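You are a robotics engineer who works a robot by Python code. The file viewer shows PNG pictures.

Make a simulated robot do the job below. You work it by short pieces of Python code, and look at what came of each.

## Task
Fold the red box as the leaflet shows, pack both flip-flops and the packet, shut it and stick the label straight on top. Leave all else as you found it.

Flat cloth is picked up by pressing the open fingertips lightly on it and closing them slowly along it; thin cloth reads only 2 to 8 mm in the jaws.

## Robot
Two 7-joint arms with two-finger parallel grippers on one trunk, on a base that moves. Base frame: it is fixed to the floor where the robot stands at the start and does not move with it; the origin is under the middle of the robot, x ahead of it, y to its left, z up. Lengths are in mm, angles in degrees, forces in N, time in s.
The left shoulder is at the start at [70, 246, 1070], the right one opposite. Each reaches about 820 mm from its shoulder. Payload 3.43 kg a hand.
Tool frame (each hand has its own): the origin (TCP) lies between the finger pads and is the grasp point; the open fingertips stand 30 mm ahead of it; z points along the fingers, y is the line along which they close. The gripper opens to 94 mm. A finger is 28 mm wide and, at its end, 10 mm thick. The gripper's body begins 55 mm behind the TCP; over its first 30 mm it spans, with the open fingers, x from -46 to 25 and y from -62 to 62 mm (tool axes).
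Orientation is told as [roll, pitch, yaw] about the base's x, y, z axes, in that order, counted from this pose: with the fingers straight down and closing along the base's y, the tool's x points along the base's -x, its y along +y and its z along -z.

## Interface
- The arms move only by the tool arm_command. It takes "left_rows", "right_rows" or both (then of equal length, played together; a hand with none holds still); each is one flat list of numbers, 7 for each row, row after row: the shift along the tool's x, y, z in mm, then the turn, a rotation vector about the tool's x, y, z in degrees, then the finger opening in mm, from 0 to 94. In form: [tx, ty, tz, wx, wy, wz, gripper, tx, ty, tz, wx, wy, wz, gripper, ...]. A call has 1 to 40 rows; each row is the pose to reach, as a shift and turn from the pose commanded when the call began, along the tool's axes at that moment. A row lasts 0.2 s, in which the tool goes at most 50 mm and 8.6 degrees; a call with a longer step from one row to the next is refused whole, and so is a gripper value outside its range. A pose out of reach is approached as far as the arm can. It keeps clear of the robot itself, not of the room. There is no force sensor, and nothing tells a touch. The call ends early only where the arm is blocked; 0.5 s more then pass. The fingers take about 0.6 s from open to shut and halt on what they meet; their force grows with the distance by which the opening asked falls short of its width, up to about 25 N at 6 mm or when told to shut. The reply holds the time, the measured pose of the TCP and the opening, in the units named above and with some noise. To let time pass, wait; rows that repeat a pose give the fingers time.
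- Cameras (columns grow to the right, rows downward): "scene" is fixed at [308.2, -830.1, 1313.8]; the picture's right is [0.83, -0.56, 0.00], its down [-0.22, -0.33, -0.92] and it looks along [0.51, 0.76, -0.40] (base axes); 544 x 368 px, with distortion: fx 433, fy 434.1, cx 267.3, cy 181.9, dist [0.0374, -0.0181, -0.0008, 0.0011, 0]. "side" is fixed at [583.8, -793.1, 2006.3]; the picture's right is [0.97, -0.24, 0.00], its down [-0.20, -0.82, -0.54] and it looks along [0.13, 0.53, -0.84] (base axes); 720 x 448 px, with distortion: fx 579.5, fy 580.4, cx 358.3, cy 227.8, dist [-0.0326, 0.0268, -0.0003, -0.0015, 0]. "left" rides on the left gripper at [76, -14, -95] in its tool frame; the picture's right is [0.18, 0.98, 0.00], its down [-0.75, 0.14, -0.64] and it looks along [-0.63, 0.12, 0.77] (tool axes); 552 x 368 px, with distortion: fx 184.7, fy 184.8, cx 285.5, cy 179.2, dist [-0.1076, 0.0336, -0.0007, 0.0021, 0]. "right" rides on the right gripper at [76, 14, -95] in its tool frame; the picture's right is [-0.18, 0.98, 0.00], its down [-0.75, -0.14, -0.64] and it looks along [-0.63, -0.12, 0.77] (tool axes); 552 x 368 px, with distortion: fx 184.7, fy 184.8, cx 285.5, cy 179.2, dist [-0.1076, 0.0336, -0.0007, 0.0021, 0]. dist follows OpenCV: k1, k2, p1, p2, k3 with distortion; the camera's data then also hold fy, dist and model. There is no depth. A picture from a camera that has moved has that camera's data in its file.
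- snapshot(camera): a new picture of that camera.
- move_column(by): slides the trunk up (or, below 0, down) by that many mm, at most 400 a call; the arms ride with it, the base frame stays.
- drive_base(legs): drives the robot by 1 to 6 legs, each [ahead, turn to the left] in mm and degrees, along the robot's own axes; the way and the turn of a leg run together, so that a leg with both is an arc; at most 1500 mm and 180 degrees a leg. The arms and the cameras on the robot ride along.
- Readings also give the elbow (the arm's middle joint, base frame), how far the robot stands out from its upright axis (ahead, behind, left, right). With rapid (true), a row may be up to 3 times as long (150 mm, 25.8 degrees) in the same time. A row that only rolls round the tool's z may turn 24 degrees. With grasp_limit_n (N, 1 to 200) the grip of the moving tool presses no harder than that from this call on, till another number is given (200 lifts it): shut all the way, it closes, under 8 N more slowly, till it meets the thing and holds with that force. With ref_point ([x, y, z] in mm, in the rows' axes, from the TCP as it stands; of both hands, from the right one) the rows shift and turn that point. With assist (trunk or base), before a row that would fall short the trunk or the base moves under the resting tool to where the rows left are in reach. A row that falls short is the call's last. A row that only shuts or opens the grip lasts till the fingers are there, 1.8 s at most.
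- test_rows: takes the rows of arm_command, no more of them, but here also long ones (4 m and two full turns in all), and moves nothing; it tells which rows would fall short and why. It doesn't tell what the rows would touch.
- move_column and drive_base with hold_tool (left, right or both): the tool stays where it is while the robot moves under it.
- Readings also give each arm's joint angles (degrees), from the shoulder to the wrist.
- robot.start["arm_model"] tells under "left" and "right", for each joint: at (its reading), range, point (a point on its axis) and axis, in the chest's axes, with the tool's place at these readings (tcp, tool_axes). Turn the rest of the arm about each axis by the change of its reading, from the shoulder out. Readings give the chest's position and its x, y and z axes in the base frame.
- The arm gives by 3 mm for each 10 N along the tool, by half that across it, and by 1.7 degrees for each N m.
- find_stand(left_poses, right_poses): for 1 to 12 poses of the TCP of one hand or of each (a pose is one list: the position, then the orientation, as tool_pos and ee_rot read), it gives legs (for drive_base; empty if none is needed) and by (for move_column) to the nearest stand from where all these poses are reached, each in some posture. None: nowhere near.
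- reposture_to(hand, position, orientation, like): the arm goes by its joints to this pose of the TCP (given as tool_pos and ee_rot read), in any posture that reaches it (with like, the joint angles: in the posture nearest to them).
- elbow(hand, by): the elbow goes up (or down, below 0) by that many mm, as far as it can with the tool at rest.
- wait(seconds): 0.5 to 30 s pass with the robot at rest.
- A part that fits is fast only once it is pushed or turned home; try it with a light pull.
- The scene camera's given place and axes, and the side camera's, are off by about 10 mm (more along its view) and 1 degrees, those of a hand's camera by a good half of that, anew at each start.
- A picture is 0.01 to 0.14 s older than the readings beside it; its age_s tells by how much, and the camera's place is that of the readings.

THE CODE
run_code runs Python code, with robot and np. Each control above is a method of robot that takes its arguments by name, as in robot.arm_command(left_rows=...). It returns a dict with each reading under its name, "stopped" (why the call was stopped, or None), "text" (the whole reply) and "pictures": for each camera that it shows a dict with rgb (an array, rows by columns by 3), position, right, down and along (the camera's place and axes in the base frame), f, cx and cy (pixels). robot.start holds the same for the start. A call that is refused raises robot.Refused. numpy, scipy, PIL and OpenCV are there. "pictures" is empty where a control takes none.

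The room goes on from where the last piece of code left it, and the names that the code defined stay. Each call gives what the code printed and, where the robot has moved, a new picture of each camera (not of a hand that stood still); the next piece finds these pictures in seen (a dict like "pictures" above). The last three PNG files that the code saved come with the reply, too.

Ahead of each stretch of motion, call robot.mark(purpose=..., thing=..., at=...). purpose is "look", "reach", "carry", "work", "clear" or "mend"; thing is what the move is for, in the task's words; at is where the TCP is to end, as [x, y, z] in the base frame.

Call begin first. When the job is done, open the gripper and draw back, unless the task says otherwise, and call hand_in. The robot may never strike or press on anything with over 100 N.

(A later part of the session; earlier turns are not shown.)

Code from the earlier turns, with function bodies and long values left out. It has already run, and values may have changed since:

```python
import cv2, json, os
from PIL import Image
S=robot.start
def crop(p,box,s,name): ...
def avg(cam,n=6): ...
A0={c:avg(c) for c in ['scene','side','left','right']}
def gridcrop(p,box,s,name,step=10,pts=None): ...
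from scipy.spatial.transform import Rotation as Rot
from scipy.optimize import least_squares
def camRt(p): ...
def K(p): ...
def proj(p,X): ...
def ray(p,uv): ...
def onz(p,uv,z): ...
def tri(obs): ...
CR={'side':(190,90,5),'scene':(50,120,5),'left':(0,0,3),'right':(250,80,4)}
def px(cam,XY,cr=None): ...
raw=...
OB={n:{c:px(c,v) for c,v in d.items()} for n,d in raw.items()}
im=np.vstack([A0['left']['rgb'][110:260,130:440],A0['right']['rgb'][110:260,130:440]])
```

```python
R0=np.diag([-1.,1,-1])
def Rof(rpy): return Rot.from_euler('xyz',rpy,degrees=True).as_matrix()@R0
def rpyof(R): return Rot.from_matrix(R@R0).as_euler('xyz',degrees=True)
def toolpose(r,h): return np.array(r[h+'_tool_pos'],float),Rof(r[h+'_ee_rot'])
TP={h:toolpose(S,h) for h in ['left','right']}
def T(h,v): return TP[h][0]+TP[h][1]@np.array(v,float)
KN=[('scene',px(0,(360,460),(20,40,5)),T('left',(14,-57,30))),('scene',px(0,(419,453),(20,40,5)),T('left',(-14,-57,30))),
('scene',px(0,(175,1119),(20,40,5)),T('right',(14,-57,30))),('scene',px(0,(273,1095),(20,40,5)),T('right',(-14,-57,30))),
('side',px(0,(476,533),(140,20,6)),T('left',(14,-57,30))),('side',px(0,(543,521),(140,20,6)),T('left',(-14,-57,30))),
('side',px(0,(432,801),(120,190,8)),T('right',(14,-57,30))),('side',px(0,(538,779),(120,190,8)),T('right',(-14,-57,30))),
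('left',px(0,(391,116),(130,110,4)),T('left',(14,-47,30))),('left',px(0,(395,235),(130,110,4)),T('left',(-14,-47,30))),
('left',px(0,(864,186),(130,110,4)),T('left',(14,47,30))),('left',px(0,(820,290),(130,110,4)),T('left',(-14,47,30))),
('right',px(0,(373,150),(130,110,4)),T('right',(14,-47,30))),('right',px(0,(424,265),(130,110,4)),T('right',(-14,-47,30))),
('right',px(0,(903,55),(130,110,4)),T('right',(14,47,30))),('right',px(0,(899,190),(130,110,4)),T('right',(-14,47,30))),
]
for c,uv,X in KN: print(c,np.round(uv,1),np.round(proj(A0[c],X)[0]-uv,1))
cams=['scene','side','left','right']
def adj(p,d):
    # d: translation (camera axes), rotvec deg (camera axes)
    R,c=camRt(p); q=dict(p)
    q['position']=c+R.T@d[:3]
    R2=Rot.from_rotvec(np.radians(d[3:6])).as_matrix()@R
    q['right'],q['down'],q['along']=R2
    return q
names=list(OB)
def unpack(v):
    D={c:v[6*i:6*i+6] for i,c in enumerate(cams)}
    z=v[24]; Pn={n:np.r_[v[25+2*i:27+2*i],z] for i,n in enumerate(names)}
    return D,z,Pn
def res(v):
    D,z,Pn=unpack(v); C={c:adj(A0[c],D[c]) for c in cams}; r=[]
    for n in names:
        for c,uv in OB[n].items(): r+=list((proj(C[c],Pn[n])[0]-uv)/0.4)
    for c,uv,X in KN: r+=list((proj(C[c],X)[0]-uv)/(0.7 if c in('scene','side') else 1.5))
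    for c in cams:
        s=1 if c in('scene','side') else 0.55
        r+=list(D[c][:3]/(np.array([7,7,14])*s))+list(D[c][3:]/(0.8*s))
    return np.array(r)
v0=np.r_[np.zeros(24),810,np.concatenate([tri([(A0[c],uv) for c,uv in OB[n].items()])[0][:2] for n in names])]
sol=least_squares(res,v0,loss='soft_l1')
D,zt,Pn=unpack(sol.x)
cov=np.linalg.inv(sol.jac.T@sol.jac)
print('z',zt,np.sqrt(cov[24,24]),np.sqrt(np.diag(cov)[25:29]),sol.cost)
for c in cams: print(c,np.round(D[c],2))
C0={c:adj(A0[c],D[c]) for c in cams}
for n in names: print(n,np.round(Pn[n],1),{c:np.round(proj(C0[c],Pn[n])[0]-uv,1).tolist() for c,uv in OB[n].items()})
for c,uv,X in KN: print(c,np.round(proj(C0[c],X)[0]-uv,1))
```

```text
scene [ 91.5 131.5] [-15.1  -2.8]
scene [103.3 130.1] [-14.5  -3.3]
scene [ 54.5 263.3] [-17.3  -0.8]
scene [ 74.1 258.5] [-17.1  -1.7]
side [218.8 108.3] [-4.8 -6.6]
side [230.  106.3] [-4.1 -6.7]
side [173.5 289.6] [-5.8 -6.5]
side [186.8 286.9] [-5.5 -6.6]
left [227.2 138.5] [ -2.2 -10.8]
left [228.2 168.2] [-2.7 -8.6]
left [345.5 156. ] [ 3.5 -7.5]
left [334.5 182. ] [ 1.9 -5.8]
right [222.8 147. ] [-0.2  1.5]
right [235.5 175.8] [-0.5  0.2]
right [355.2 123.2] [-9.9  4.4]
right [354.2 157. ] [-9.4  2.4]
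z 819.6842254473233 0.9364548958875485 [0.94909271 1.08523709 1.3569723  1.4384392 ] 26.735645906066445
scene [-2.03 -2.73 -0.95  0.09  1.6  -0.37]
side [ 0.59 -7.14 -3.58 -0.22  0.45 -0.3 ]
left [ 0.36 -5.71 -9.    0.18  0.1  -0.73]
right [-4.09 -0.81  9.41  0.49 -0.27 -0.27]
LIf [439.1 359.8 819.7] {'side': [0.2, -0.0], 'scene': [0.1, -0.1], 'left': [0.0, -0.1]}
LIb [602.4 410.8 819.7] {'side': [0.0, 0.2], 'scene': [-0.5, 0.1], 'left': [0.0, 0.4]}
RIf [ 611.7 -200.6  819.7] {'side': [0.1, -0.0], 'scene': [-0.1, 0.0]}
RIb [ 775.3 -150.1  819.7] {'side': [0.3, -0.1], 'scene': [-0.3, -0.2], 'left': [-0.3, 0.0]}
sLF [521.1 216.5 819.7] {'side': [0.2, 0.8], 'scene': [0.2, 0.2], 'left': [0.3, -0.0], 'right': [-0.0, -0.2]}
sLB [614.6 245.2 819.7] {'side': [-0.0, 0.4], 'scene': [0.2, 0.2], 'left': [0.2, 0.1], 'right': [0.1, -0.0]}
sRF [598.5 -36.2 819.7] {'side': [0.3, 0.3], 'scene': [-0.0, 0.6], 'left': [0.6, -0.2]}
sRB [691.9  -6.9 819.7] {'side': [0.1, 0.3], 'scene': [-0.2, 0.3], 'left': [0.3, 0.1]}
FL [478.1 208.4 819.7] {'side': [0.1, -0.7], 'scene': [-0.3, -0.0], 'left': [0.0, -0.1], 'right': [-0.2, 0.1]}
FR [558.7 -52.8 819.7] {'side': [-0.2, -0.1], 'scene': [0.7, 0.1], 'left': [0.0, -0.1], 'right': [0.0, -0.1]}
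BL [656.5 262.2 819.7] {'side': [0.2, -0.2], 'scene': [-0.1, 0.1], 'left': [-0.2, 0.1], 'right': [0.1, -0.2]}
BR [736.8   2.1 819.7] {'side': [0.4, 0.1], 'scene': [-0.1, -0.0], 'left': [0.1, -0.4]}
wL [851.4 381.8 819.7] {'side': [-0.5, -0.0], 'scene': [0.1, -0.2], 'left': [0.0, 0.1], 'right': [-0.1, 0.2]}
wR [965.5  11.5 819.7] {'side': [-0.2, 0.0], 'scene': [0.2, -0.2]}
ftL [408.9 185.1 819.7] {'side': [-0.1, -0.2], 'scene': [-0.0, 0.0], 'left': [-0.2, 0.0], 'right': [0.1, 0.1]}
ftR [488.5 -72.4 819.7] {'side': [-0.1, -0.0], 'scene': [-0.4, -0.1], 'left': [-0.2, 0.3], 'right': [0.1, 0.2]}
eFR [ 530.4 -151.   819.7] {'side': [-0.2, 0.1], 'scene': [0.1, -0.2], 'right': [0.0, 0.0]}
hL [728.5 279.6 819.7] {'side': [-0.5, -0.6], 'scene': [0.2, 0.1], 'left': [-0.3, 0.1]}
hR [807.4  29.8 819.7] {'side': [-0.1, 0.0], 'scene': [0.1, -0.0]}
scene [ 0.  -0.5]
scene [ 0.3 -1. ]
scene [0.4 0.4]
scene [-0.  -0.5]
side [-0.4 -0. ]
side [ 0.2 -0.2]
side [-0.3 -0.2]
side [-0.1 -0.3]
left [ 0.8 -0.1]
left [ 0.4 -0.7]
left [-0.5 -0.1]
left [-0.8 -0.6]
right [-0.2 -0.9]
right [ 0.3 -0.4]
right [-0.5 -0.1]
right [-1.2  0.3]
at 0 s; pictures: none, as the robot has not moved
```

```python
def tilt(a,b): d=Pn[b]-Pn[a]; return np.degrees(np.arctan2(d[1],d[0])),np.linalg.norm(d)
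for a,b in [('FR','FL'),('BR','BL'),('RIf','LIf'),('RIb','LIb'),('FL','BL'),('FR','BR'),('wR','wL'),('ftR','ftL'),('hR','hL'),('sRF','sLF'),('sLF','sLB')]: print(a,b,tilt(a,b))
BO=np.mean([Pn[k] for k in ['sLF','sLB','sRF','sRB']],0); BA=17.1
def Rz(a): return Rot.from_euler('z',a,degrees=True).as_matrix()
print(BO)
for n in names: print(n,np.round(Rz(BA).T@(Pn[n]-BO),1))
def ortho(p,O,A,z,ur,vr,s,name=None,grid=20,marks=None):
    # picture: up = +u (away), left = +v
    us=np.arange(ur[1],ur[0],-1/s); vs=np.arange(vr[1],vr[0],-1/s)
    V,U=np.meshgrid(vs,us)
    X=np.stack([U.ravel(),V.ravel(),np.zeros(U.size)],1)@Rz(A).T+np.array([O[0],O[1],z])
    uv=proj(p,X).astype(np.float32)
    R,c=camRt(p); Y=(X-c)@R.T
    bad=(Y[:,2]<5)|((Y[:,0]**2+Y[:,1]**2)>(2.3*Y[:,2])**2); uv[bad]=-100
    im=cv2.remap(p['rgb'],uv[:,0].reshape(U.shape),uv[:,1].reshape(U.shape),cv2.INTER_CUBIC).copy()
    if grid:
        for u in range(int(np.ceil(ur[0]/grid))*grid,int(ur[1]),grid):
            y=int(round((ur[1]-u)*s)); cv2.putText(im,str(u),(2,y+4),0,0.38,(255,255,0),1)
            for v in range(int(np.ceil(vr[0]/grid))*grid,int(vr[1]),grid):
                x=int(round((vr[1]-v)*s)); cv2.circle(im,(x,y),1,(0,255,255),-1)
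        for v in range(int(np.ceil(vr[0]/grid))*grid,int(vr[1]),grid):
            if v%(2*grid)==0 or s*grid>36: cv2.putText(im,str(v),(int((vr[1]-v)*s)-12,12),0,0.38,(255,255,0),1)
    if marks is not None:
        for u,v in marks: cv2.circle(im,(int(round((vr[1]-v)*s)),int(round((ur[1]-u)*s))),4,(0,255,0),1)
    if name: Image.fromarray(im).save(name)
    return im
ortho(C0['side'],BO,BA,zt,(-220,460),(-340,460),1.75,'a.png')
ortho(C0['left'],BO,BA,zt,(-200,300),(-320,340),2,'b.png')
ortho(C0['scene'],BO,BA,zt,(-220,460),(-340,340),2,'c.png');
```

```text
FR FL (np.float64(107.16227710804785), np.float64(273.34005501548114))
BR BL (np.float64(107.15514691830231), np.float64(272.1945524422901))
RIf LIf (np.float64(107.1181331855456), np.float64(586.357457940591))
RIb LIb (np.float64(107.12880641846462), np.float64(586.9165955557885))
FL BL (np.float64(16.769236121650696), np.float64(186.3741947878934))
FR BR (np.float64(17.12138570473984), np.float64(186.33598376361405))
wR wL (np.float64(107.12444991937956), np.float64(387.5129261265873))
ftR ftL (np.float64(107.17274641447094), np.float64(269.52718936008233))
hR hL (np.float64(107.52637928914034), np.float64(261.9838439333631))
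sRF sLF (np.float64(107.02159919521402), np.float64(264.2619216885778))
sLF sLB (np.float64(17.05358638760743), np.float64(97.8040956227611))
[606.54439586 104.64700604 819.68422545]
LIf [-85.  293.1   0. ]
LIb [ 86.1 293.8   0. ]
RIf [ -84.8 -293.3    0. ]
RIb [  86.4 -293.1    0. ]
sLF [-48.8 132.    0. ]
sLB [ 49.1 131.9   0. ]
sRF [ -49.1 -132.2    0. ]
sRB [  48.8 -131.7    0. ]
FL [-92.3 136.9   0. ]
FR [ -92.  -136.4    0. ]
BL [ 94.1 135.8   0. ]
BR [  94.4 -136.3    0. ]
wL [315.5 192.9   0. ]
wR [ 315.7 -194.6    0. ]
ftL [-165.2  135.     0. ]
ftR [-164.9 -134.5    0. ]
eFR [-148. -222.    0.]
hL [168.  131.4   0. ]
hR [ 169.9 -130.6    0. ]
at 0 s; pictures: a.png, b.png, c.png
```

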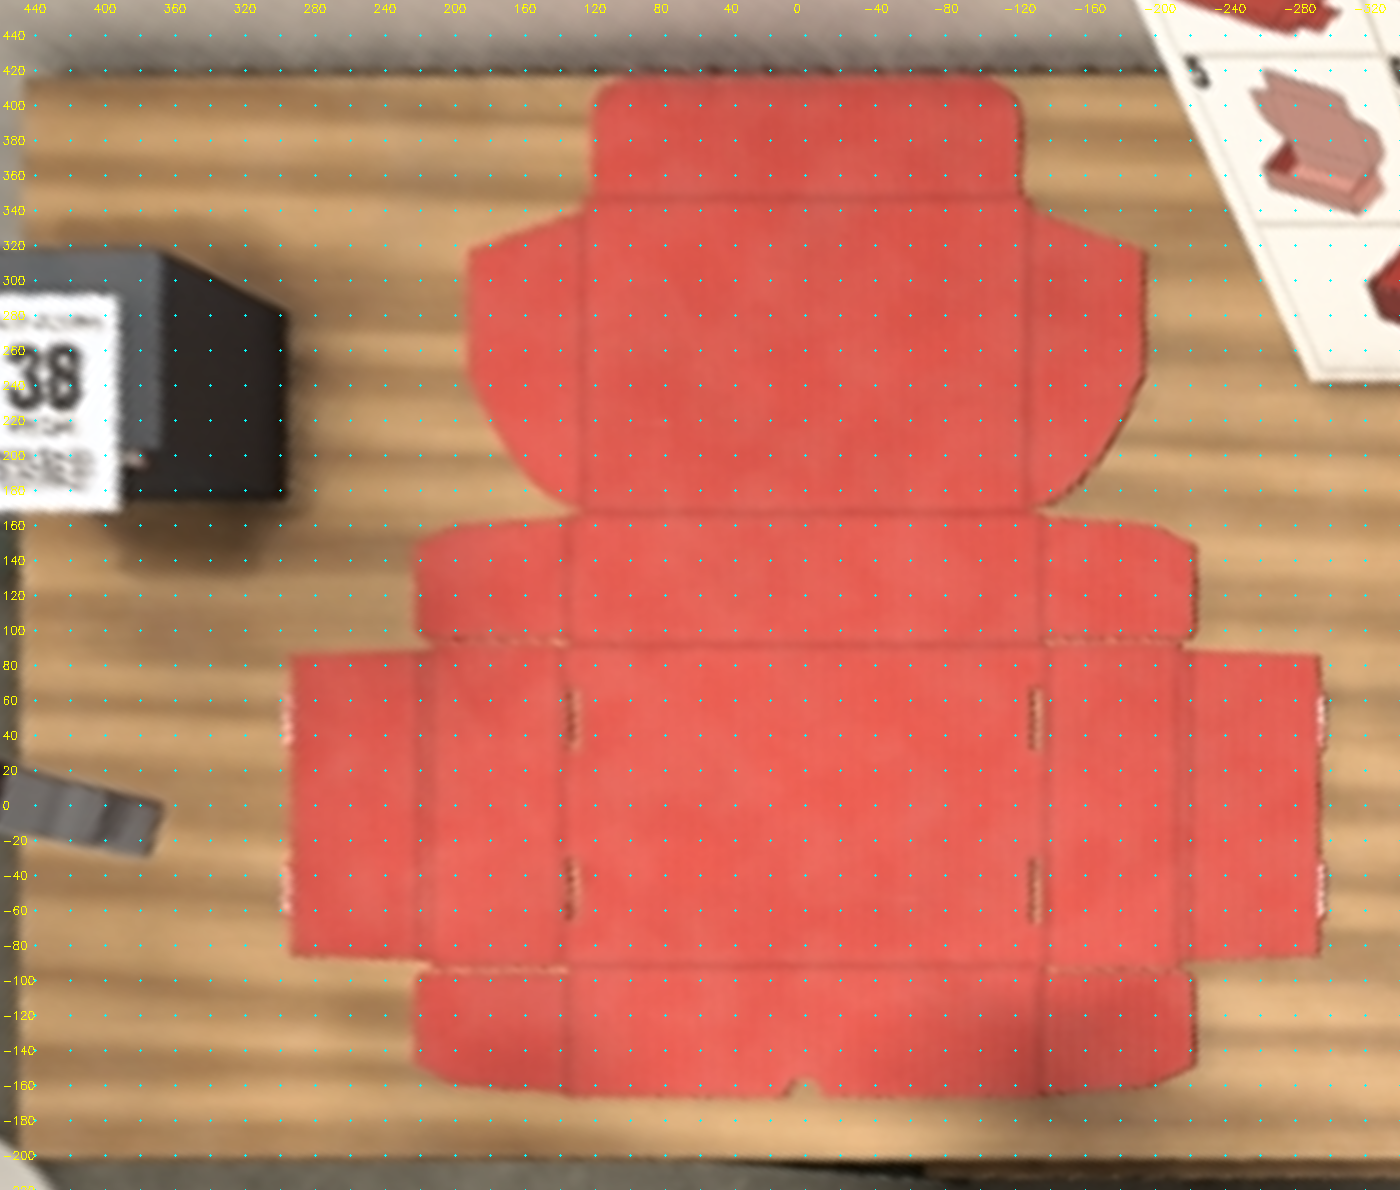

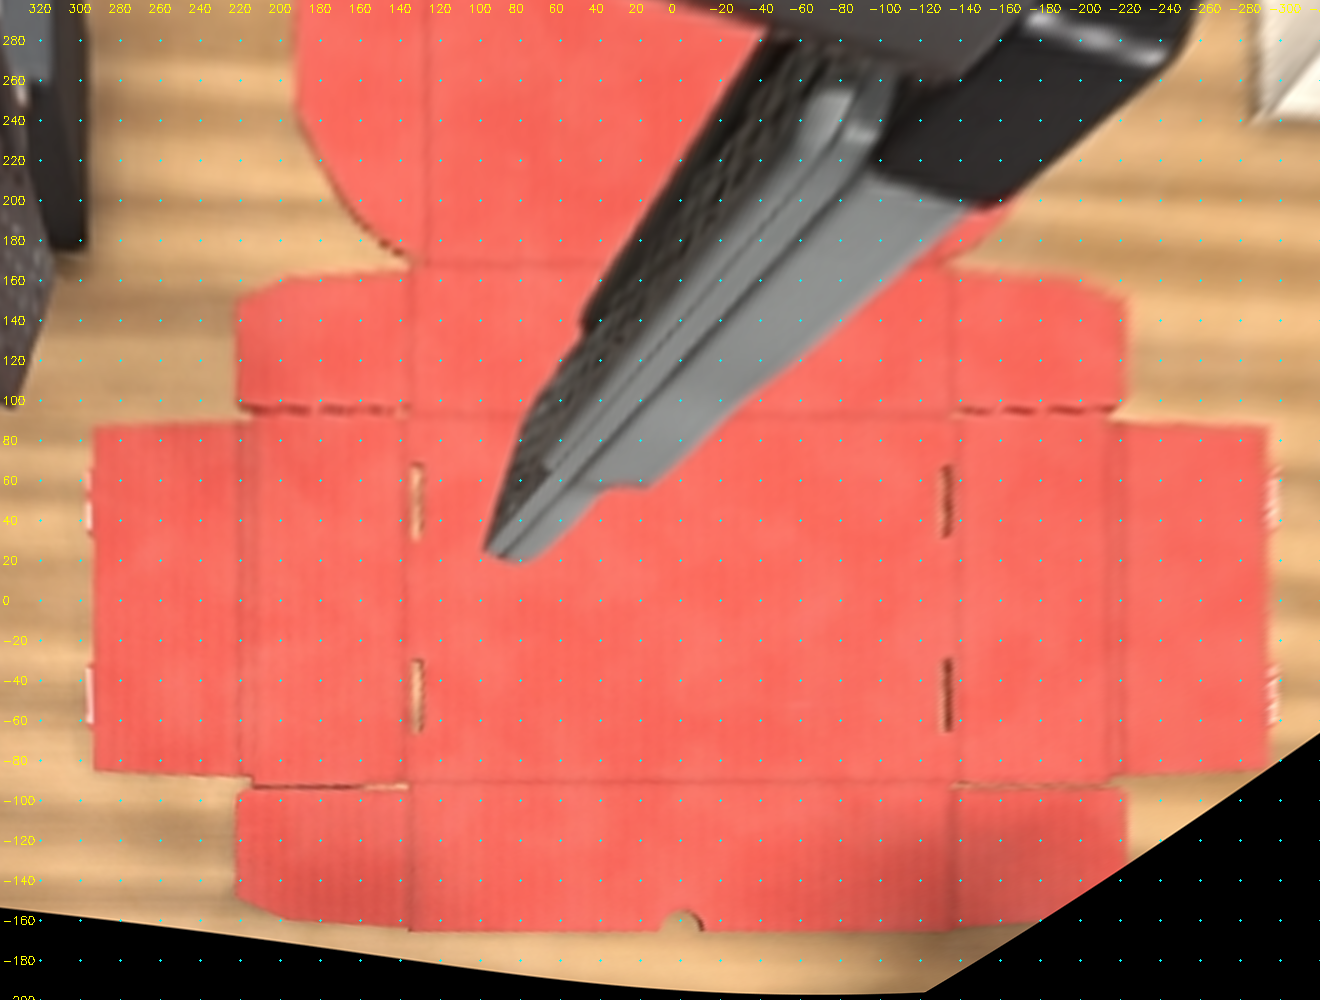

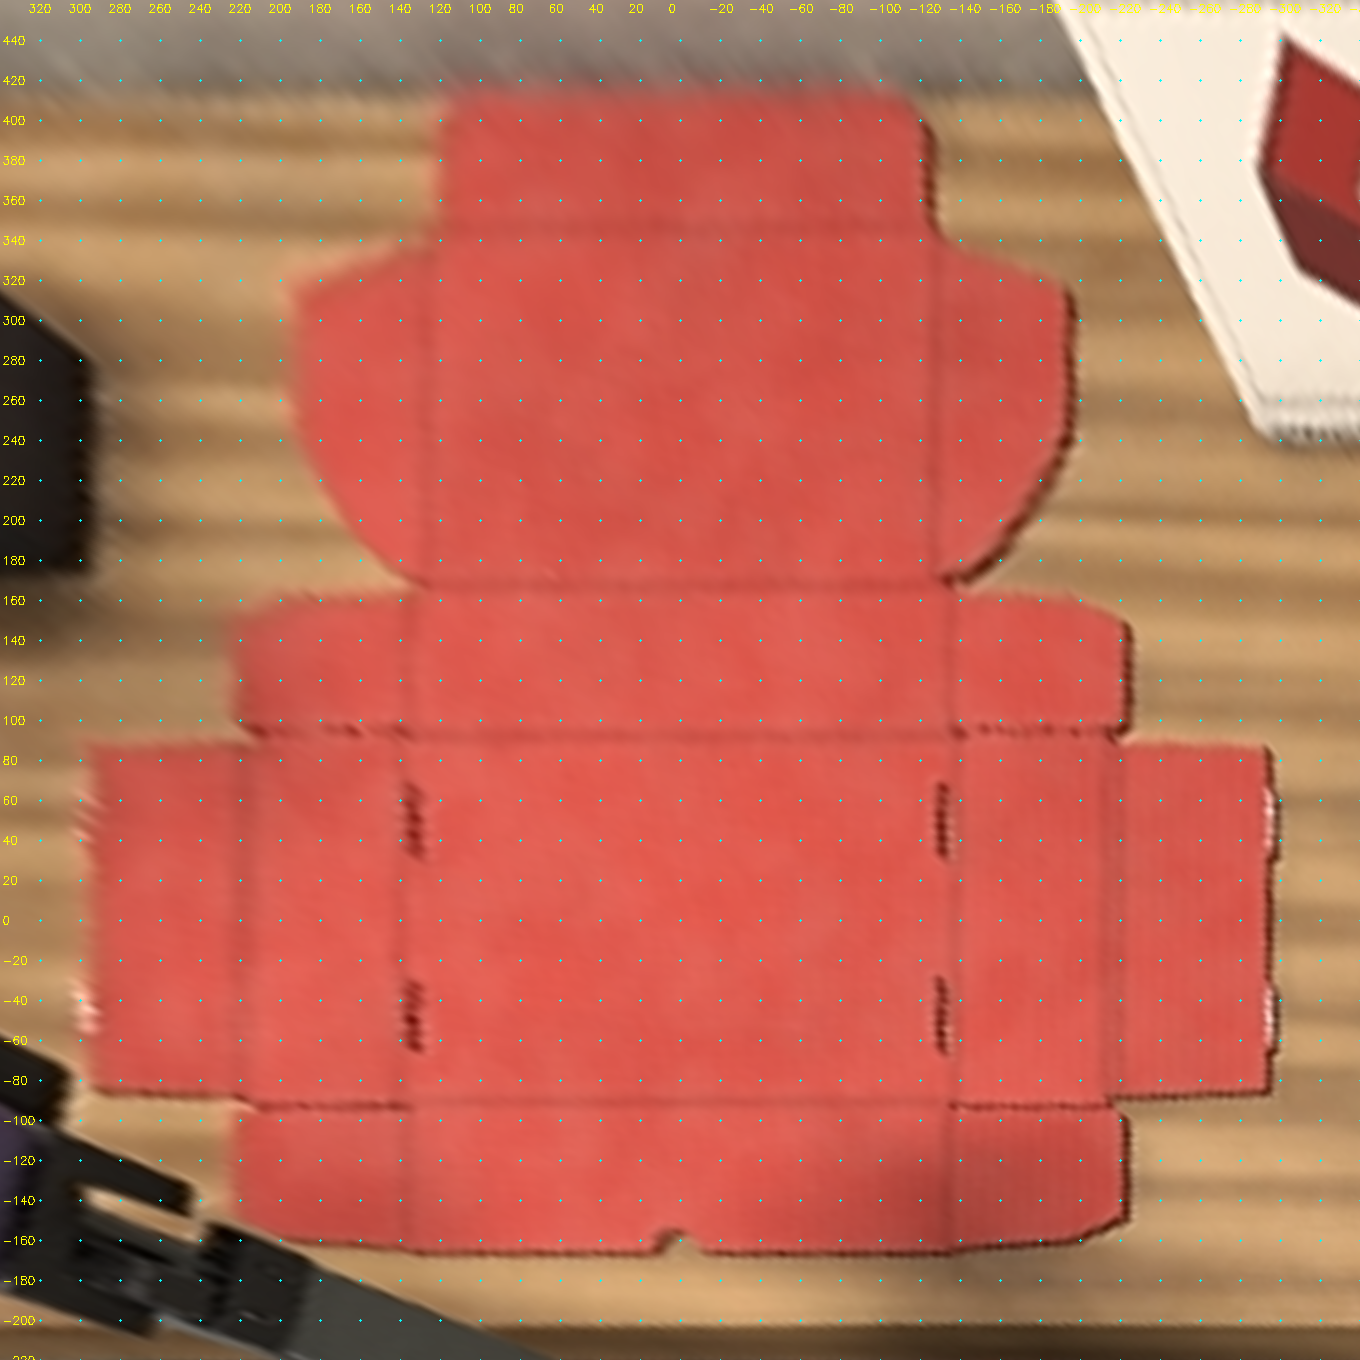

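```python
ortho(C0['side'],BO,BA,835,(-220,320),(-720,-280),2.2,'a.png')
ortho(C0['scene'],BO,BA,835,(-220,320),(-720,-280),2.2,'b.png')
gridcrop(A0['scene'],(230,215,490,368),5,'c.png')
def W2B(X): return (np.array(X)-np.r_[BO[:2],0])@Rz(BA)
def B2W(X): return np.array(X,float)@Rz(BA).T+np.r_[BO[:2],0]
def tri2(a,ca,b,cb):
    X,e=tri([(C0['side'],px(0,a,ca)),(C0['scene'],px(0,b,cb))]); return np.round(W2B(X),1),e
ca=(140,20,6); cb=(50,120,5)
for n,a,b in [('lab FL',(763,264),(379,113)),('lab FR',(836,361),(450,138)),('lab BR',(1054,269),(602,90)),('lab BL',(979,176),(530,68)),
  ('disp top BR',(1121,280),(655,93)),('disp top BL',(1005,140),(545,57)),('disp bot FR',(938,472),(531,237)),('disp bot BR',(1131,394),(664,193))]:
    print(n,tri2(a,ca,b,cb))
print('robot in box frame',W2B([1.7,0.5,0]))
for uv in [(160,302),(200,325),(220,375),(218,405),(188,436),(120,305),(85,325)]:
    print(uv,[np.round(onz(C0['side'],uv,z)[0]) for z in (100,200,250)])
```

```text
lab FL (array([141.2, 394.6, 891.5]), [0.1, 0.1])
lab FR (array([141.5, 318.4, 890.8]), [0.3, 0.3])
lab BR (array([256.9, 318.4, 892.4]), [0.1, 0.1])
lab BL (array([257. , 394.9, 892.8]), [0.2, 0.2])
disp top BR (array([283.1, 299.1, 887.8]), [1.0, 1.0])
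disp top BL (array([280.9, 412.1, 891.7]), [0.5, 0.5])
disp bot FR (array([176.1, 297.8, 820. ]), [0.4, 0.4])
disp bot BR (array([281.8, 296.9, 818.9]), [0.2, 0.2])
robot in box frame [-608.72946813   78.30566199    0.        ]
(160, 302) [array([ 81., 283., 100.]), array([108., 227., 200.]), array([121., 199., 250.])]
(200, 325) [array([216., 157., 100.]), array([235., 107., 200.]), array([245.,  83., 250.])]
(220, 375) [array([265., -43., 100.]), array([282., -82., 200.]), array([ 290., -102.,  250.])]
(218, 405) [array([ 247., -144.,  100.]), array([ 265., -177.,  200.]), array([ 274., -194.,  250.])]
(188, 436) [array([ 142., -221.,  100.]), array([ 165., -250.,  200.]), array([ 177., -265.,  250.])]
(120, 305) [array([-62., 306., 100.]), array([-29., 248., 200.]), array([-12., 220., 250.])]
(85, 325) [array([-187.,  255.,  100.]), array([-146.,  200.,  200.]), array([-126.,  173.,  250.])]
at 0 s; pictures: a.png, b.png, c.png
```

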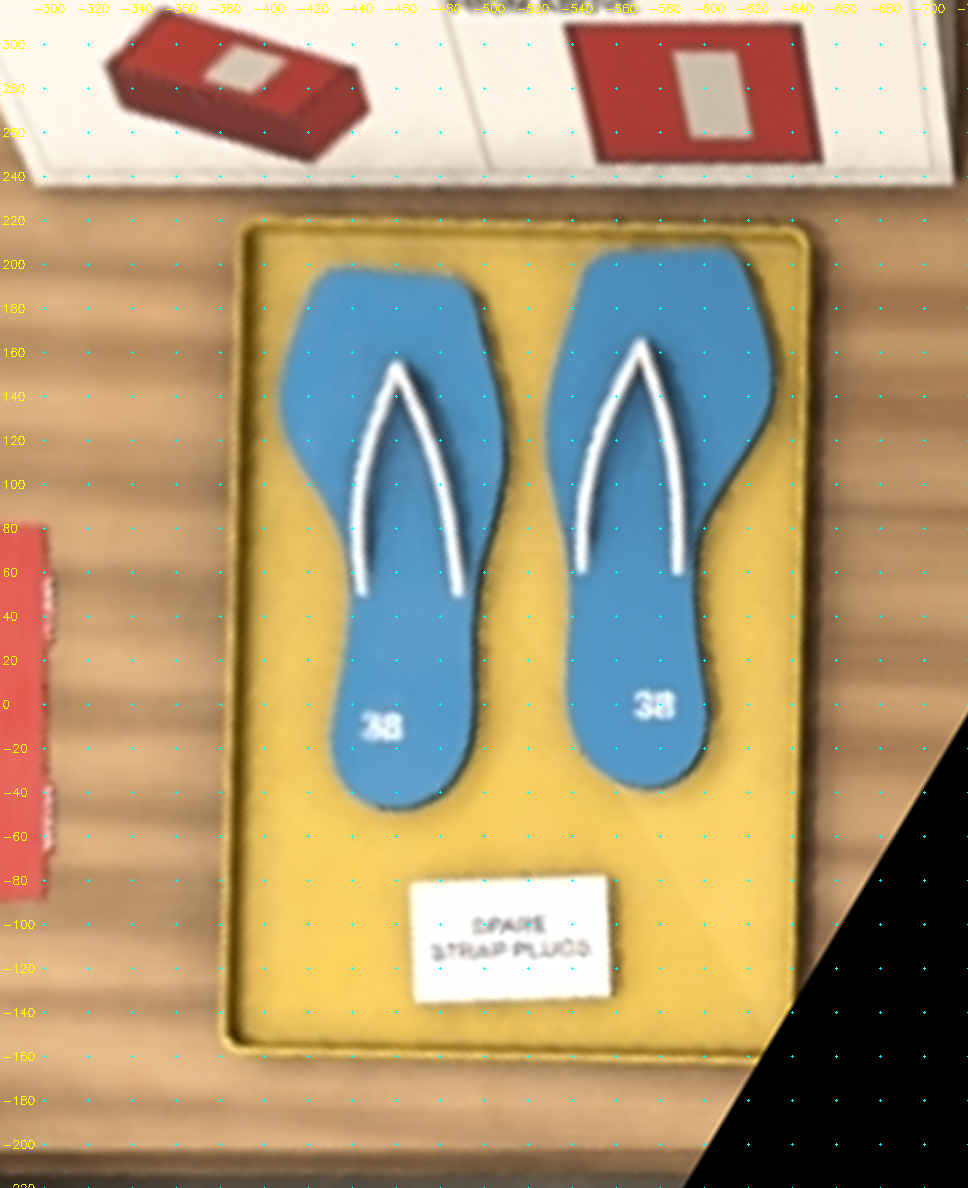

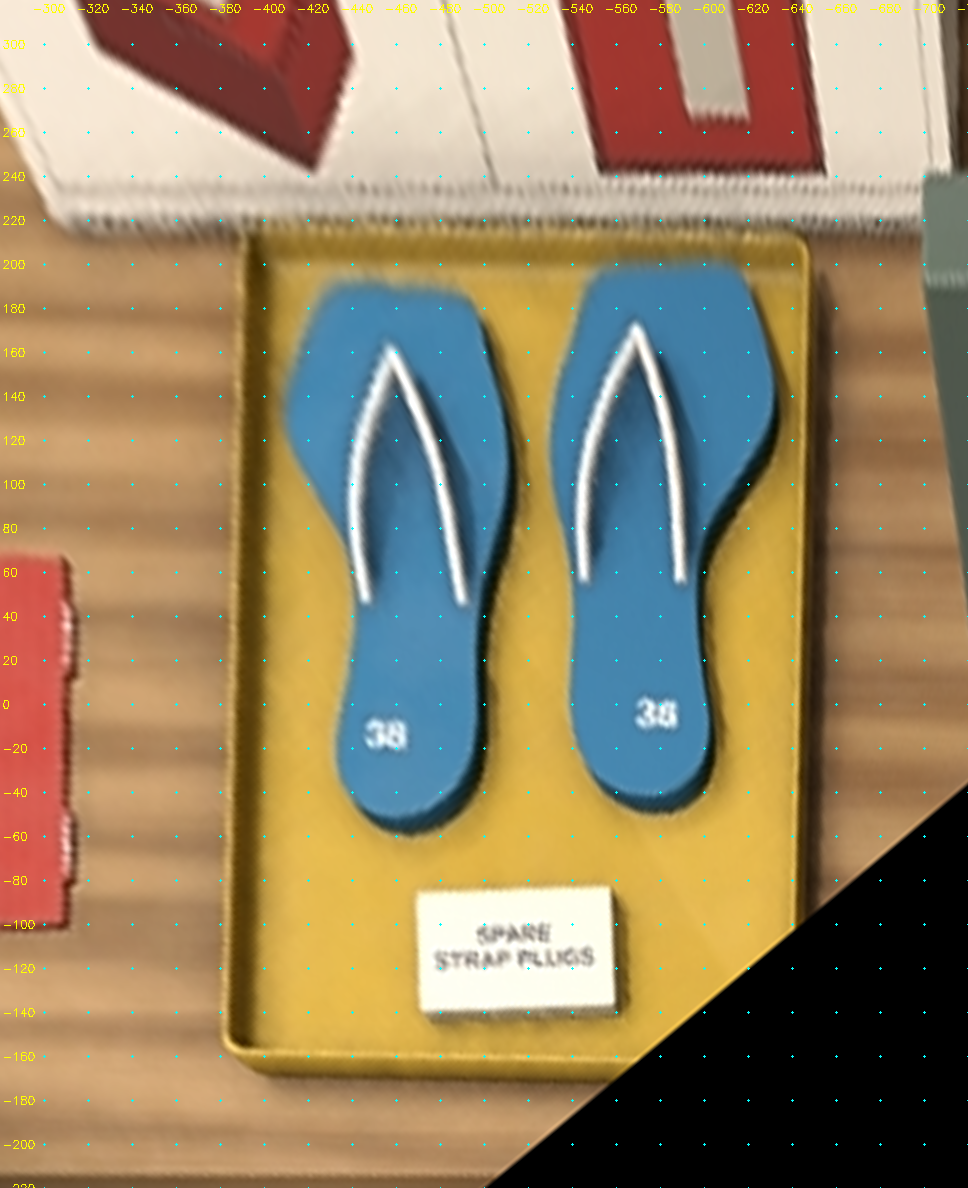

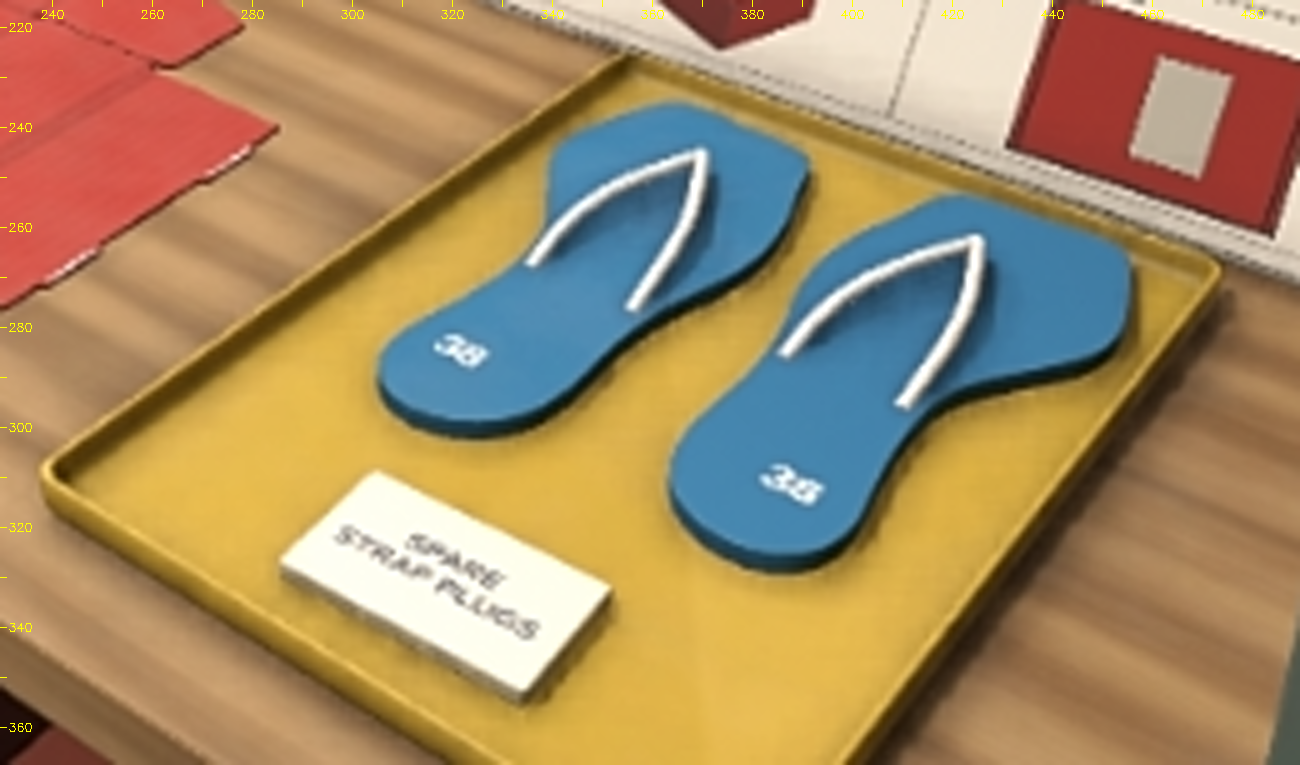

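```python
import time
AM=S['arm_model']
def rotv(ax,a):
    Kx=np.array([[0,-ax[2],ax[1]],[ax[2],0,-ax[0]],[-ax[1],ax[0],0]]); return np.eye(3)+np.sin(a)*Kx+(1-np.cos(a))*Kx@Kx
class Arm:
    def __init__(s,h):
        m=AM[h]; s.h=h; s.at=np.array(m['at']); s.rng=np.array(m['range']); s.pt=np.array(m['point'],float)
        s.ax=np.array(m['axis'],float); s.ax/=np.linalg.norm(s.ax,axis=1,keepdims=True)
        s.tcp=np.array(m['tcp'],float); s.R=np.array(m['tool_axes'],float).T
    def fk(s,q):
        R=np.eye(3);t=np.zeros(3);P=[];A=[]
        for i in range(7):
            P.append(R@s.pt[i]+t);A.append(R@s.ax[i])
            Ri=rotv(s.ax[i],np.radians(q[i]-s.at[i])); t=R@(s.pt[i]-Ri@s.pt[i])+t; R=R@Ri
        return R@s.tcp+t,R@s.R,np.array(P),np.array(A)
    def ik(s,p,R,q,it=40,null=0.0):
        q=np.array(q,float)
        for k in range(it):
            pp,RR,P,A=s.fk(q)
            e=np.r_[(p-pp)/200,Rot.from_matrix(R@RR.T).as_rotvec()]
            J=np.vstack([np.cross(A,pp-P).T/200,A.T])
            Ji=J.T@np.linalg.inv(J@J.T+0.003*np.eye(6))
            dq=Ji@e
            if null:
                mid=s.rng.mean(1);hw=(s.rng[:,1]-s.rng[:,0])/2; x=(q-mid)/hw
                dq+=(np.eye(7)-Ji@J)@(-null*x**5)*(k<it-6)
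            n=np.abs(dq).max()
            if n>0.3:dq*=0.3/n
            q=np.clip(q+np.degrees(dq),s.rng[:,0],s.rng[:,1])
            if np.linalg.norm(e)<2e-3 and (not null or k>4):break
        pp,RR,P,A=s.fk(q)
        return q,np.linalg.norm(p-pp),np.degrees(np.linalg.norm(Rot.from_matrix(R@RR.T).as_rotvec())),P
ARM={h:Arm(h) for h in ['left','right']}
print([m for m in dir(robot) if not m.startswith('_')])
r=robot.test_rows(left_rows=[0,0,50,0,0,0,94, -300,0,50,0,0,0,94]); print(r['text']); print(r.keys())
r=robot.test_rows(right_rows=[0,0,0,0,0,-90,94, 0,0,0,0,0,-170,94]); print(r['text'])
r=robot.test_rows(right_rows=[0,0,0,0,0,90,94, 0,0,0,0,0,170,94]); print(r['text'])
for h in ARM:
    q=ARM[h].at.copy(); q[6]+=10; print(h,rpyof(ARM[h].fk(q)[1]))
gridcrop(A0['side'],(0,0,260,448),3,'a.png',step=20)
```

```text
['Refused', 'start']
left hand would fall short: row 2 (row 2: the arm is stretched; short by 116.0 mm and 0.0 degrees; no clear posture reaches the last pose from here; it does with the base 200.0 mm ahead and 0.0 to the left; with assist the robot looks for a place from which the rows are in reach)
dict_keys(['stopped', 'text', 'left hand would fall short', 'pictures'])
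every row is in reach
right hand would fall short: row 2 (row 2: joint 1, 7 at its end (1 is at the shoulder); short by 1.0 mm and 59.0 degrees; another posture of the arm reaches the last pose; with assist the robot looks for a place from which the rows are in reach)
left [-0.01678993 -0.0789968   9.99428404]
right [ 0.02288212 -0.03088611 -9.93698084]
at 0 s; pictures: scene, side, a.png
```

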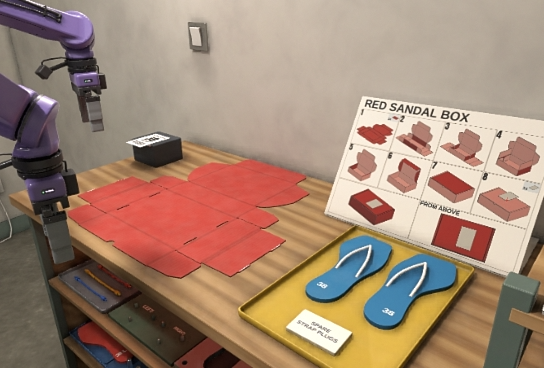

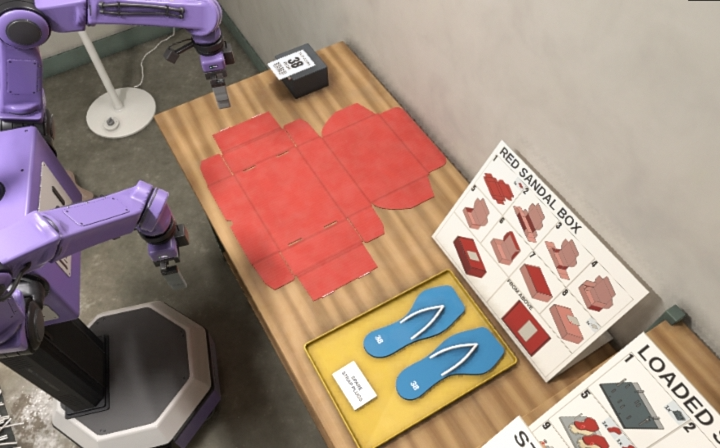

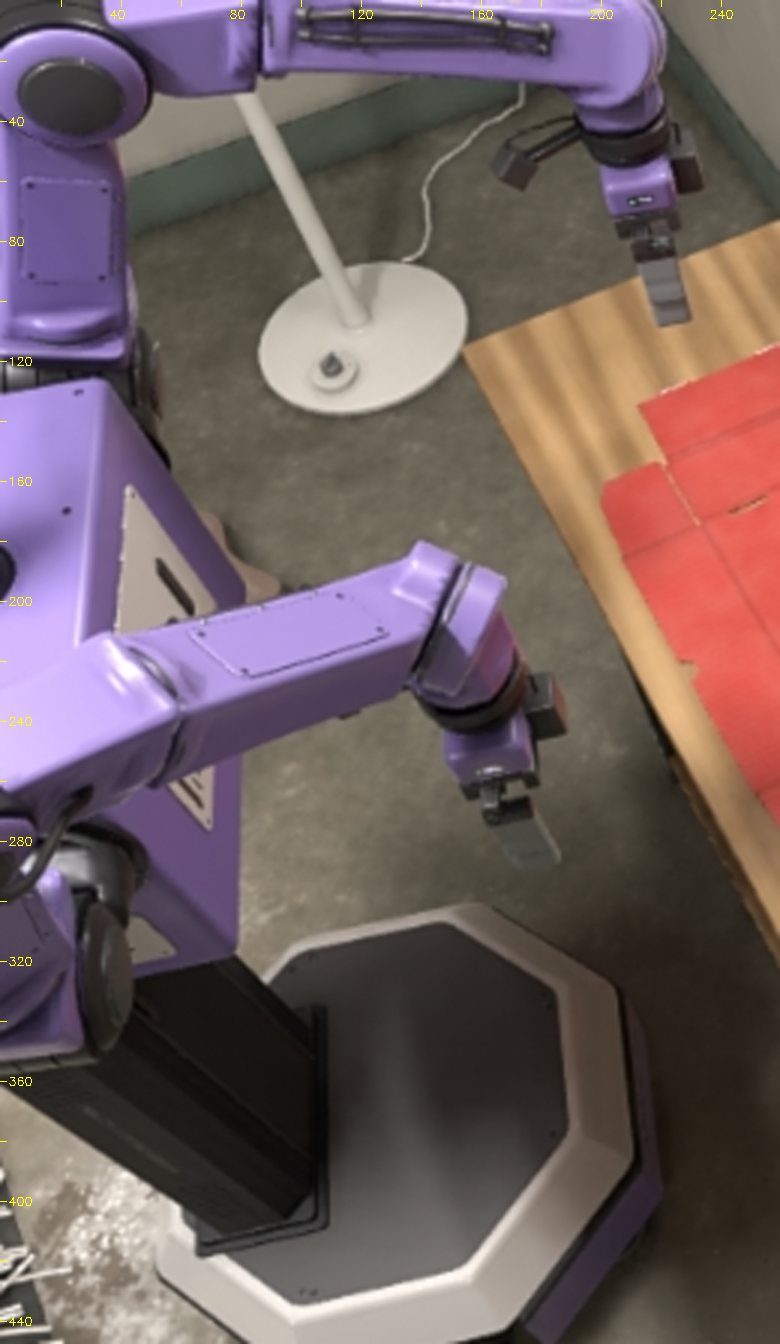

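```python
def fprof(h,uv,xx=14):
    c,d=ray(C0[h],uv); p,R=TP[h]; c=R.T@(c-p); d=d@R
    t=(xx-c[0])/d[:,0]; return np.round((c+d*t[:,None])[0],1)
for XY in [(424,178),(440,170),(478,172),(535,244),(586,250),(640,305),(785,466),(818,468),(893,556),(690,490),(660,498),(680,520)]:
    print(XY,fprof('right',px('right',XY)))
gridcrop(A0['right'],(335,110,500,240),8,'a.png')
Z0=818.0
OT=np.r_[BO[:2],Z0]; RT=Rz(BA)
def t2w(p,R): return OT+RT@np.array(p,float),RT@R
def w2t(p,R): return RT.T@(np.array(p,float)-OT),RT.T@R
def tp(r,h): return w2t(*toolpose(r,h))
for h in ARM: print(h,tp(S,h))
# camera points: where is the hand camera body (fixed-camera triangulation, left hand)
for n,a,b in [('cam centre',(188,215),(120,158)),('box top',(535,200),(412,205))]:
    X,e=tri([(C0['side'],px(0,a,(140,20,6))),(C0['scene'],px(0,b,(20,40,5)))]); print(n,np.round(TP['left'][1].T@(X-TP['left'][0]),1),e)
```

```text
(424, 178) [14.  47.1 28.6]
(440, 170) [14.  50.4 30.6]
(478, 172) [14.  55.8 27.7]
(535, 244) [14.  55.1  3.5]
(586, 250) [14.  60.8  0.1]
(640, 305) [ 14.   61.1 -13.6]
(785, 466) [ 14.   61.  -41.2]
(818, 468) [ 14.   63.6 -42. ]
(893, 556) [ 14.   62.8 -52.1]
(690, 490) [ 14.   51.2 -42.4]
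(660, 498) [ 14.   48.2 -42.8]
(680, 520) [ 14.   48.6 -45.5]
left (array([-43.02541154, 221.80973985, 232.        ]), array([[-0.95579156,  0.29404279,  0.00115497],
       [ 0.29403988,  0.95579066, -0.00218137],
       [-0.00174533, -0.00174533, -0.99999695]]))
right (array([-312.97982509, -122.4306044 ,  145.2       ]), array([[-9.55793015e-01,  2.94039877e-01, -5.13196920e-04],
       [ 2.94040325e-01,  9.55791559e-01, -1.66817266e-03],
       [ 0.00000000e+00, -1.74532837e-03, -9.99998477e-01]]))
cam centre [  83.8  -18.7 -111.9] [0.3, 0.3]
box top [-39.8   1.5 -75.2] [1.8, 1.8]
at 0 s; pictures: a.png
```

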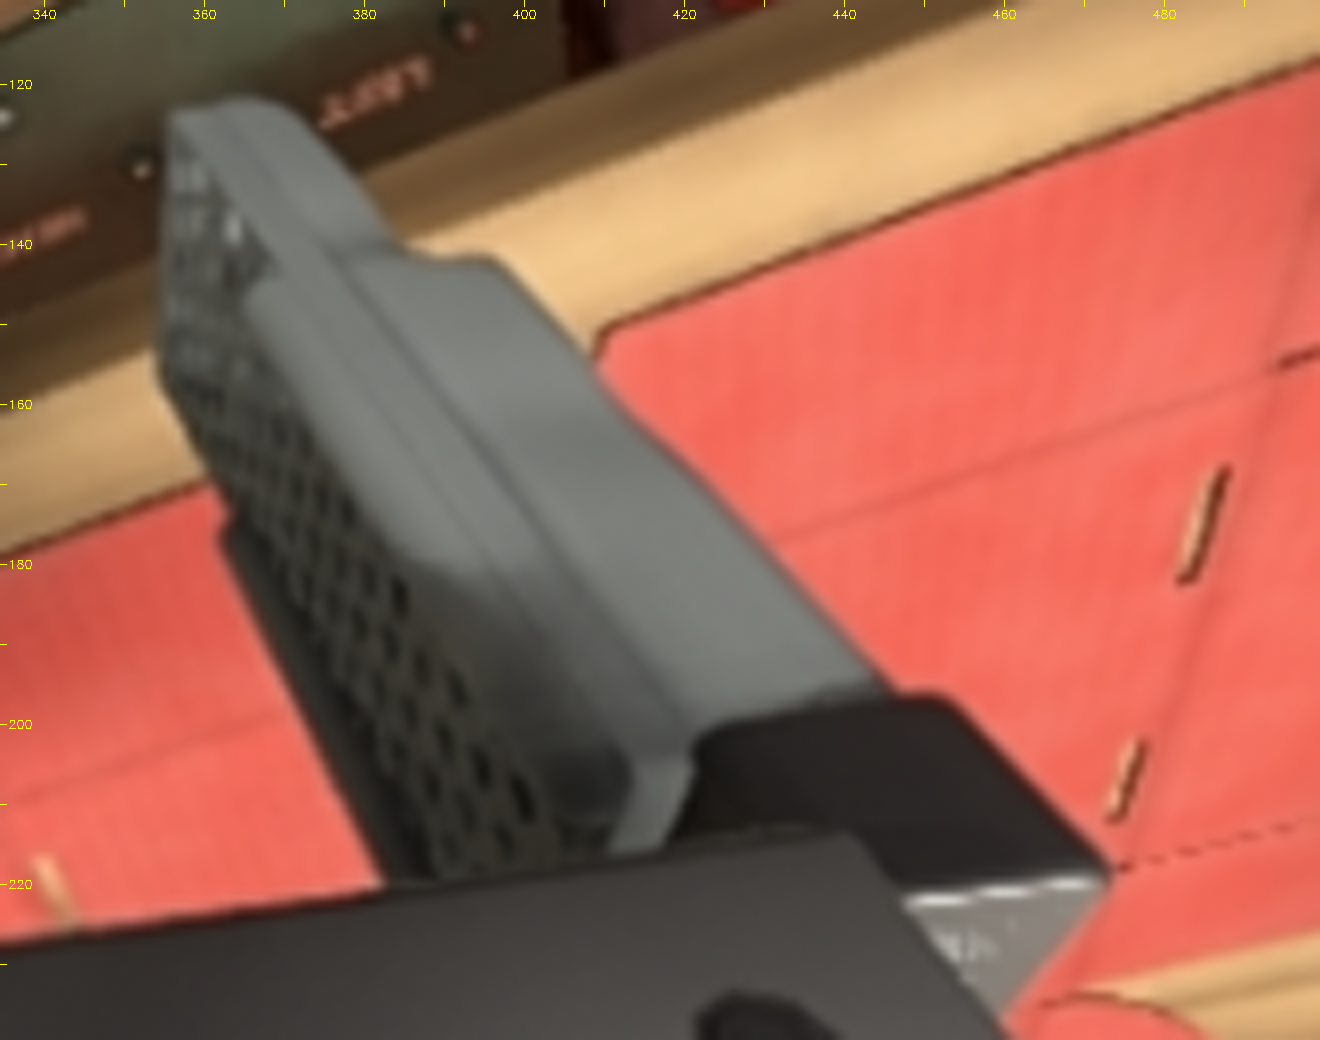

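```python
lib=r'''
from scipy.spatial.transform import Slerp
def U(v): v=np.array(v,float); return v/np.linalg.norm(v)
def sd(a): return np.sin(np.radians(a))
def cd(a): return np.cos(np.radians(a))
def RA(ax,a): return rotv(U(ax),np.radians(a))
def Rzx(z,x):
    z=U(z); x=np.array(x,float); x=U(x-z*(x@z)); return np.c_[x,np.cross(z,x),z]
def Rzy(z,y):
    z=U(z); y=np.array(y,float); y=U(y-z*(y@z)); return np.c_[np.cross(y,z),y,z]
def at(pt,R,g,tool=(0,0,30)):   # pose such that tool point lies at pt
    return (np.array(pt,float)-R@np.array(tool,float),R,g)
def ang(Ra,Rb): return np.degrees(np.linalg.norm(Rot.from_matrix(Ra.T@Rb).as_rotvec()))
def lerp(A,B,t):
    rv=Rot.from_matrix(A[1].T@B[1]).as_rotvec()
    return (A[0]+(B[0]-A[0])*t,A[1]@Rot.from_rotvec(rv*t).as_matrix(),A[2]+(B[2]-A[2])*t)
def dense(W,mm=4,dg=2):
    out=[W[0]]
    for A,B in zip(W[:-1],W[1:]):
        n=max(1,int(np.ceil(max(np.linalg.norm(B[0]-A[0])/mm,ang(A[1],B[1])/dg,abs(A[2]-B[2])/5))))
        out+=[lerp(A,B,(i+1)/n) for i in range(n)]
    return out
def rounded(W,r=25):
    # round the corners of a waypoint list
    out=[W[0]]
    for A,B,C in zip(W[:-2],W[1:-1],W[2:]):
        ta=min(0.5,r/max(1e-6,np.linalg.norm(A[0]-B[0]))); tc=min(0.5,r/max(1e-6,np.linalg.norm(C[0]-B[0])))
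        a=lerp(B,A,ta); c=lerp(B,C,tc)
        out+=[lerp(lerp(a,B,t),lerp(B,c,t),t) for t in np.linspace(0,1,7)]
    return out+[W[-1]]
def timed(W,v=35,w=7,n=None,ease=True,gv=30):
    # rows (without the start) along waypoints; v mm/row, w deg/row
    c=np.array([max(np.linalg.norm(B[0]-A[0])/v,ang(A[1],B[1])/w,abs(A[2]-B[2])/gv,1e-6) for A,B in zip(W[:-1],W[1:])])
    s=np.r_[0,np.cumsum(c)]
    N=n or max(1,int(np.ceil(s[-1]+(1.5 if ease and s[-1]>1 else 0))))
    wt=np.ones(N)
    if ease and N>=3: wt[0]=0.45; wt[-1]=0.35; wt[-2]=0.75 if N>3 else 1
    ts=np.cumsum(wt)/wt.sum()*s[-1]; out=[]
    for t in ts:
        i=min(len(c)-1,max(0,np.searchsorted(s,t)-1)); out.append(lerp(W[i],W[i+1],min(1,(t-s[i])/c[i])))
    return out
def torows(P,C):
    rows=[]
    for p,R,g in P:
        rows+=list(C[1].T@(p-C[0]))+list(np.degrees(Rot.from_matrix(C[1].T@R).as_rotvec()))+[float(np.clip(g,0,94))]
    return [round(float(x),3) for x in rows]
# ---- box model: coordinates a (away), b (left), h (up)
def H(R=np.eye(3),t=(0,0,0)): M=np.eye(4); M[:3,:3]=R; M[:3,3]=t; return M
def hinge(pt,ax,a): R=RA(ax,a); pt=np.array(pt,float); return H(R,pt-R@pt)
POLY={'base':[(-91,-137),(91,-137),(91,137),(-91,137)],'F':[(-91,-134),(-91,134),(-166,134),(-166,-134)],
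 'B':[(91,-134),(167,-134),(167,134),(91,134)],'lid':[(167,-126.5),(347,-126.5),(347,126.5),(167,126.5)],
 'T':[(347,-123),(400,-123),(412,-117),(417,-103),(417,103),(412,117),(400,123),(347,123)]}
for s_,n_ in ((1,'L'),(-1,'R')):
    f_=lambda L:[(a,b*s_) for a,b in L]
    POLY['EF'+n_]=f_([(-94,134),(-94,218),(-98,222),(-149,222),(-160,198),(-164,134)])
    POLY['EB'+n_]=f_([(95,134),(95,218),(99,222),(149,222),(160,198),(165,134)])
    POLY['W'+n_]=f_([(169,126.5),(182,150),(203,170),(226,185),(246,193),(316,193),(342,126.5)])
    POLY['S'+n_]=f_([(-90.5,137),(90.5,137),(90.5,213),(-90.5,213)])
    POLY['P'+n_]=f_([(-88,213),(88,213),(88,220),(-88,220)])
    POLY['I'+n_]=f_([(-88,220),(88,220),(86,293),(-86,293)])
def frames(st):
    g=lambda k:st.get(k,0.)
    M0=H(Rz(g('yaw')),(g('u'),g('v'),1+g('z')))
    if g('pitch'): M0=hinge((-202,0,0),(0,-1,0),g('pitch'))@M0
    M={'base':M0}
    M['F']=M0@hinge((-91,0,0),(0,1,0),g('F')); M['B']=M0@hinge((91,0,0),(0,-1,0),g('B'))
    M['lid']=M['B']@hinge((167,0,0),(0,-1,0),g('lid')); M['T']=M['lid']@hinge((347,0,0),(0,-1,0),g('T'))
    for s,n in ((1,'L'),(-1,'R')):
        M['EF'+n]=M['F']@hinge((0,134*s,0),(s,0,0),g('EF'+n)); M['EB'+n]=M['B']@hinge((0,134*s,0),(s,0,0),g('EB'+n))
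        M['W'+n]=M['lid']@hinge((0,126.5*s,0),(s,0,0),g('W'+n)); M['S'+n]=M0@hinge((0,137*s,0),(s,0,0),g('S'+n))
        M['P'+n]=M['S'+n]@hinge((0,213*s,0),(s,0,0),g('P'+n)); M['I'+n]=M['P'+n]@hinge((0,220*s,0),(s,0,0),g('I'+n))
    return M
def ap(M,X): X=np.array(X,float); return X@M[:3,:3].T+M[:3,3]
def bpt(st,k,a,b,n=0): return ap(frames(st)[k],(a,b,n))
from matplotlib.path import Path as MPath
def samp(poly,d=4):
    P=np.array(poly,float); E=np.vstack([np.linspace(a,b,max(2,int(np.linalg.norm(a-b)/2)+1)) for a,b in zip(P,np.roll(P,-1,0))])
    G=np.stack(np.meshgrid(np.arange(P[:,0].min(),P[:,0].max(),d),np.arange(P[:,1].min(),P[:,1].max(),d)),-1).reshape(-1,2)
    Q=np.vstack([E,G[MPath(P).contains_points(G)]]); return np.c_[Q,np.zeros(len(Q))]
PS={k:samp(v) for k,v in POLY.items()}
def hboxes(h,g):
    s=-1 if h=='left' else 1; B={}
    for k,sg in (('+',1),('-',-1)):
        y=lambda a,b:sorted((sg*(g/2+a),sg*(g/2+b)))
        B['tip'+k]=[(-14,14),y(0,10),(3,30)]; B['fin'+k]=[(-14,14),y(0,16),(-55,3)]
    B['body']=[(-46,25),(-62,62),(-112,-55)]; B['wrist']=[(-44,44),(-44,44),(-235,-112)]
    B['cam']=[(62,102),sorted((s*-2,s*36)),(-132,-88)]; B['brk']=[(30,70),sorted((s*0,s*20)),(-140,-112)]
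    return {k:np.array(v,float) for k,v in B.items()}
def sdbox(X,B):
    q=np.abs(X-B.mean(1))-(B[:,1]-B[:,0])/2
    return np.linalg.norm(np.maximum(q,0),axis=1)+np.minimum(q.max(1),0)
def boxpts(B,d=8):
    ax=[np.linspace(lo,hi,max(2,int((hi-lo)/d)+2)) for lo,hi in B]
    G=np.stack(np.meshgrid(*ax,indexing='ij'),-1); m=np.zeros(G.shape[:3],bool); m[[0,-1]]=True; m[:,[0,-1]]=True; m[:,:,[0,-1]]=True
    return G[m]
ENV={'table':np.array([(-202,417),(-900,447),(-40,0.)]),'disp':np.array([(176,283),(297,413),(0,74.)]),'label':np.array([(141,257),(318,395),(72,75.)]),
 'tray':np.array([(-162,222),(-650,-380),(0,18.)]),'leaf':np.array([(238,417),(-720,-285),(0,300.)]),'wall':np.array([(420,600),(-900,900),(-800,1500.)])}
def clear(h,pose,st=None,other=None,env=True):
    p,R,g=pose; HB=hboxes(h,g); out={}
    if st is not None:
        M=frames(st)
        for k in PS:
            X=(ap(M[k],PS[k])-p)@R
            for n,B in HB.items(): out[(n,k)]=sdbox(X,B).min()-1
    if env or other is not None:
      for n,B in HB.items():
        X=boxpts(B)@R.T+p
        if env:
            for k,E in ENV.items(): out[(n,k)]=sdbox(X,E).min()
        if other is not None:
            Y=(X-other[0])@other[1]
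            out[(n,'otherhand')]=min(sdbox(Y,B2).min() for B2 in hboxes('right' if h=='left' else 'left',other[2]).values())
    return out
def pathclear(h,P,st=None,other=None,lim=8,env=True):
    best={}
    for i,pose in enumerate(P):
        o=other[i] if isinstance(other,list) else other
        for k,d in clear(h,pose,st[i] if isinstance(st,list) else st,o,env).items():
            if d<lim and (k not in best or d<best[k][0]): best[k]=(round(float(d),1),i)
    print(h,len(P),'clear:',', '.join(f'{a}/{b} {d}@{i}' for (a,b),(d,i) in sorted(best.items(),key=lambda x:x[1][0])))
def chain(h,P,stand,q0,null=0.05):
    u,v,hd,zc=stand; Rc=Rz(hd); c=np.array([u,v,zc-Z0]); q=np.array(q0,float); Q=[];E=[]
    for p,R,g in P:
        q,ep,er,_=ARM[h].ik(Rc.T@(p-c),Rc.T@R,q,it=25,null=null); Q.append(q); E.append(max(ep,er))
    return np.array(Q),np.array(E)
'''
try:
    exec(lib); print('ok')
except Exception as e:
    print(repr(e))
```

```text
ModuleNotFoundError("No module named 'matplotlib'")
at 0 s; pictures: none, as the robot has not moved
```

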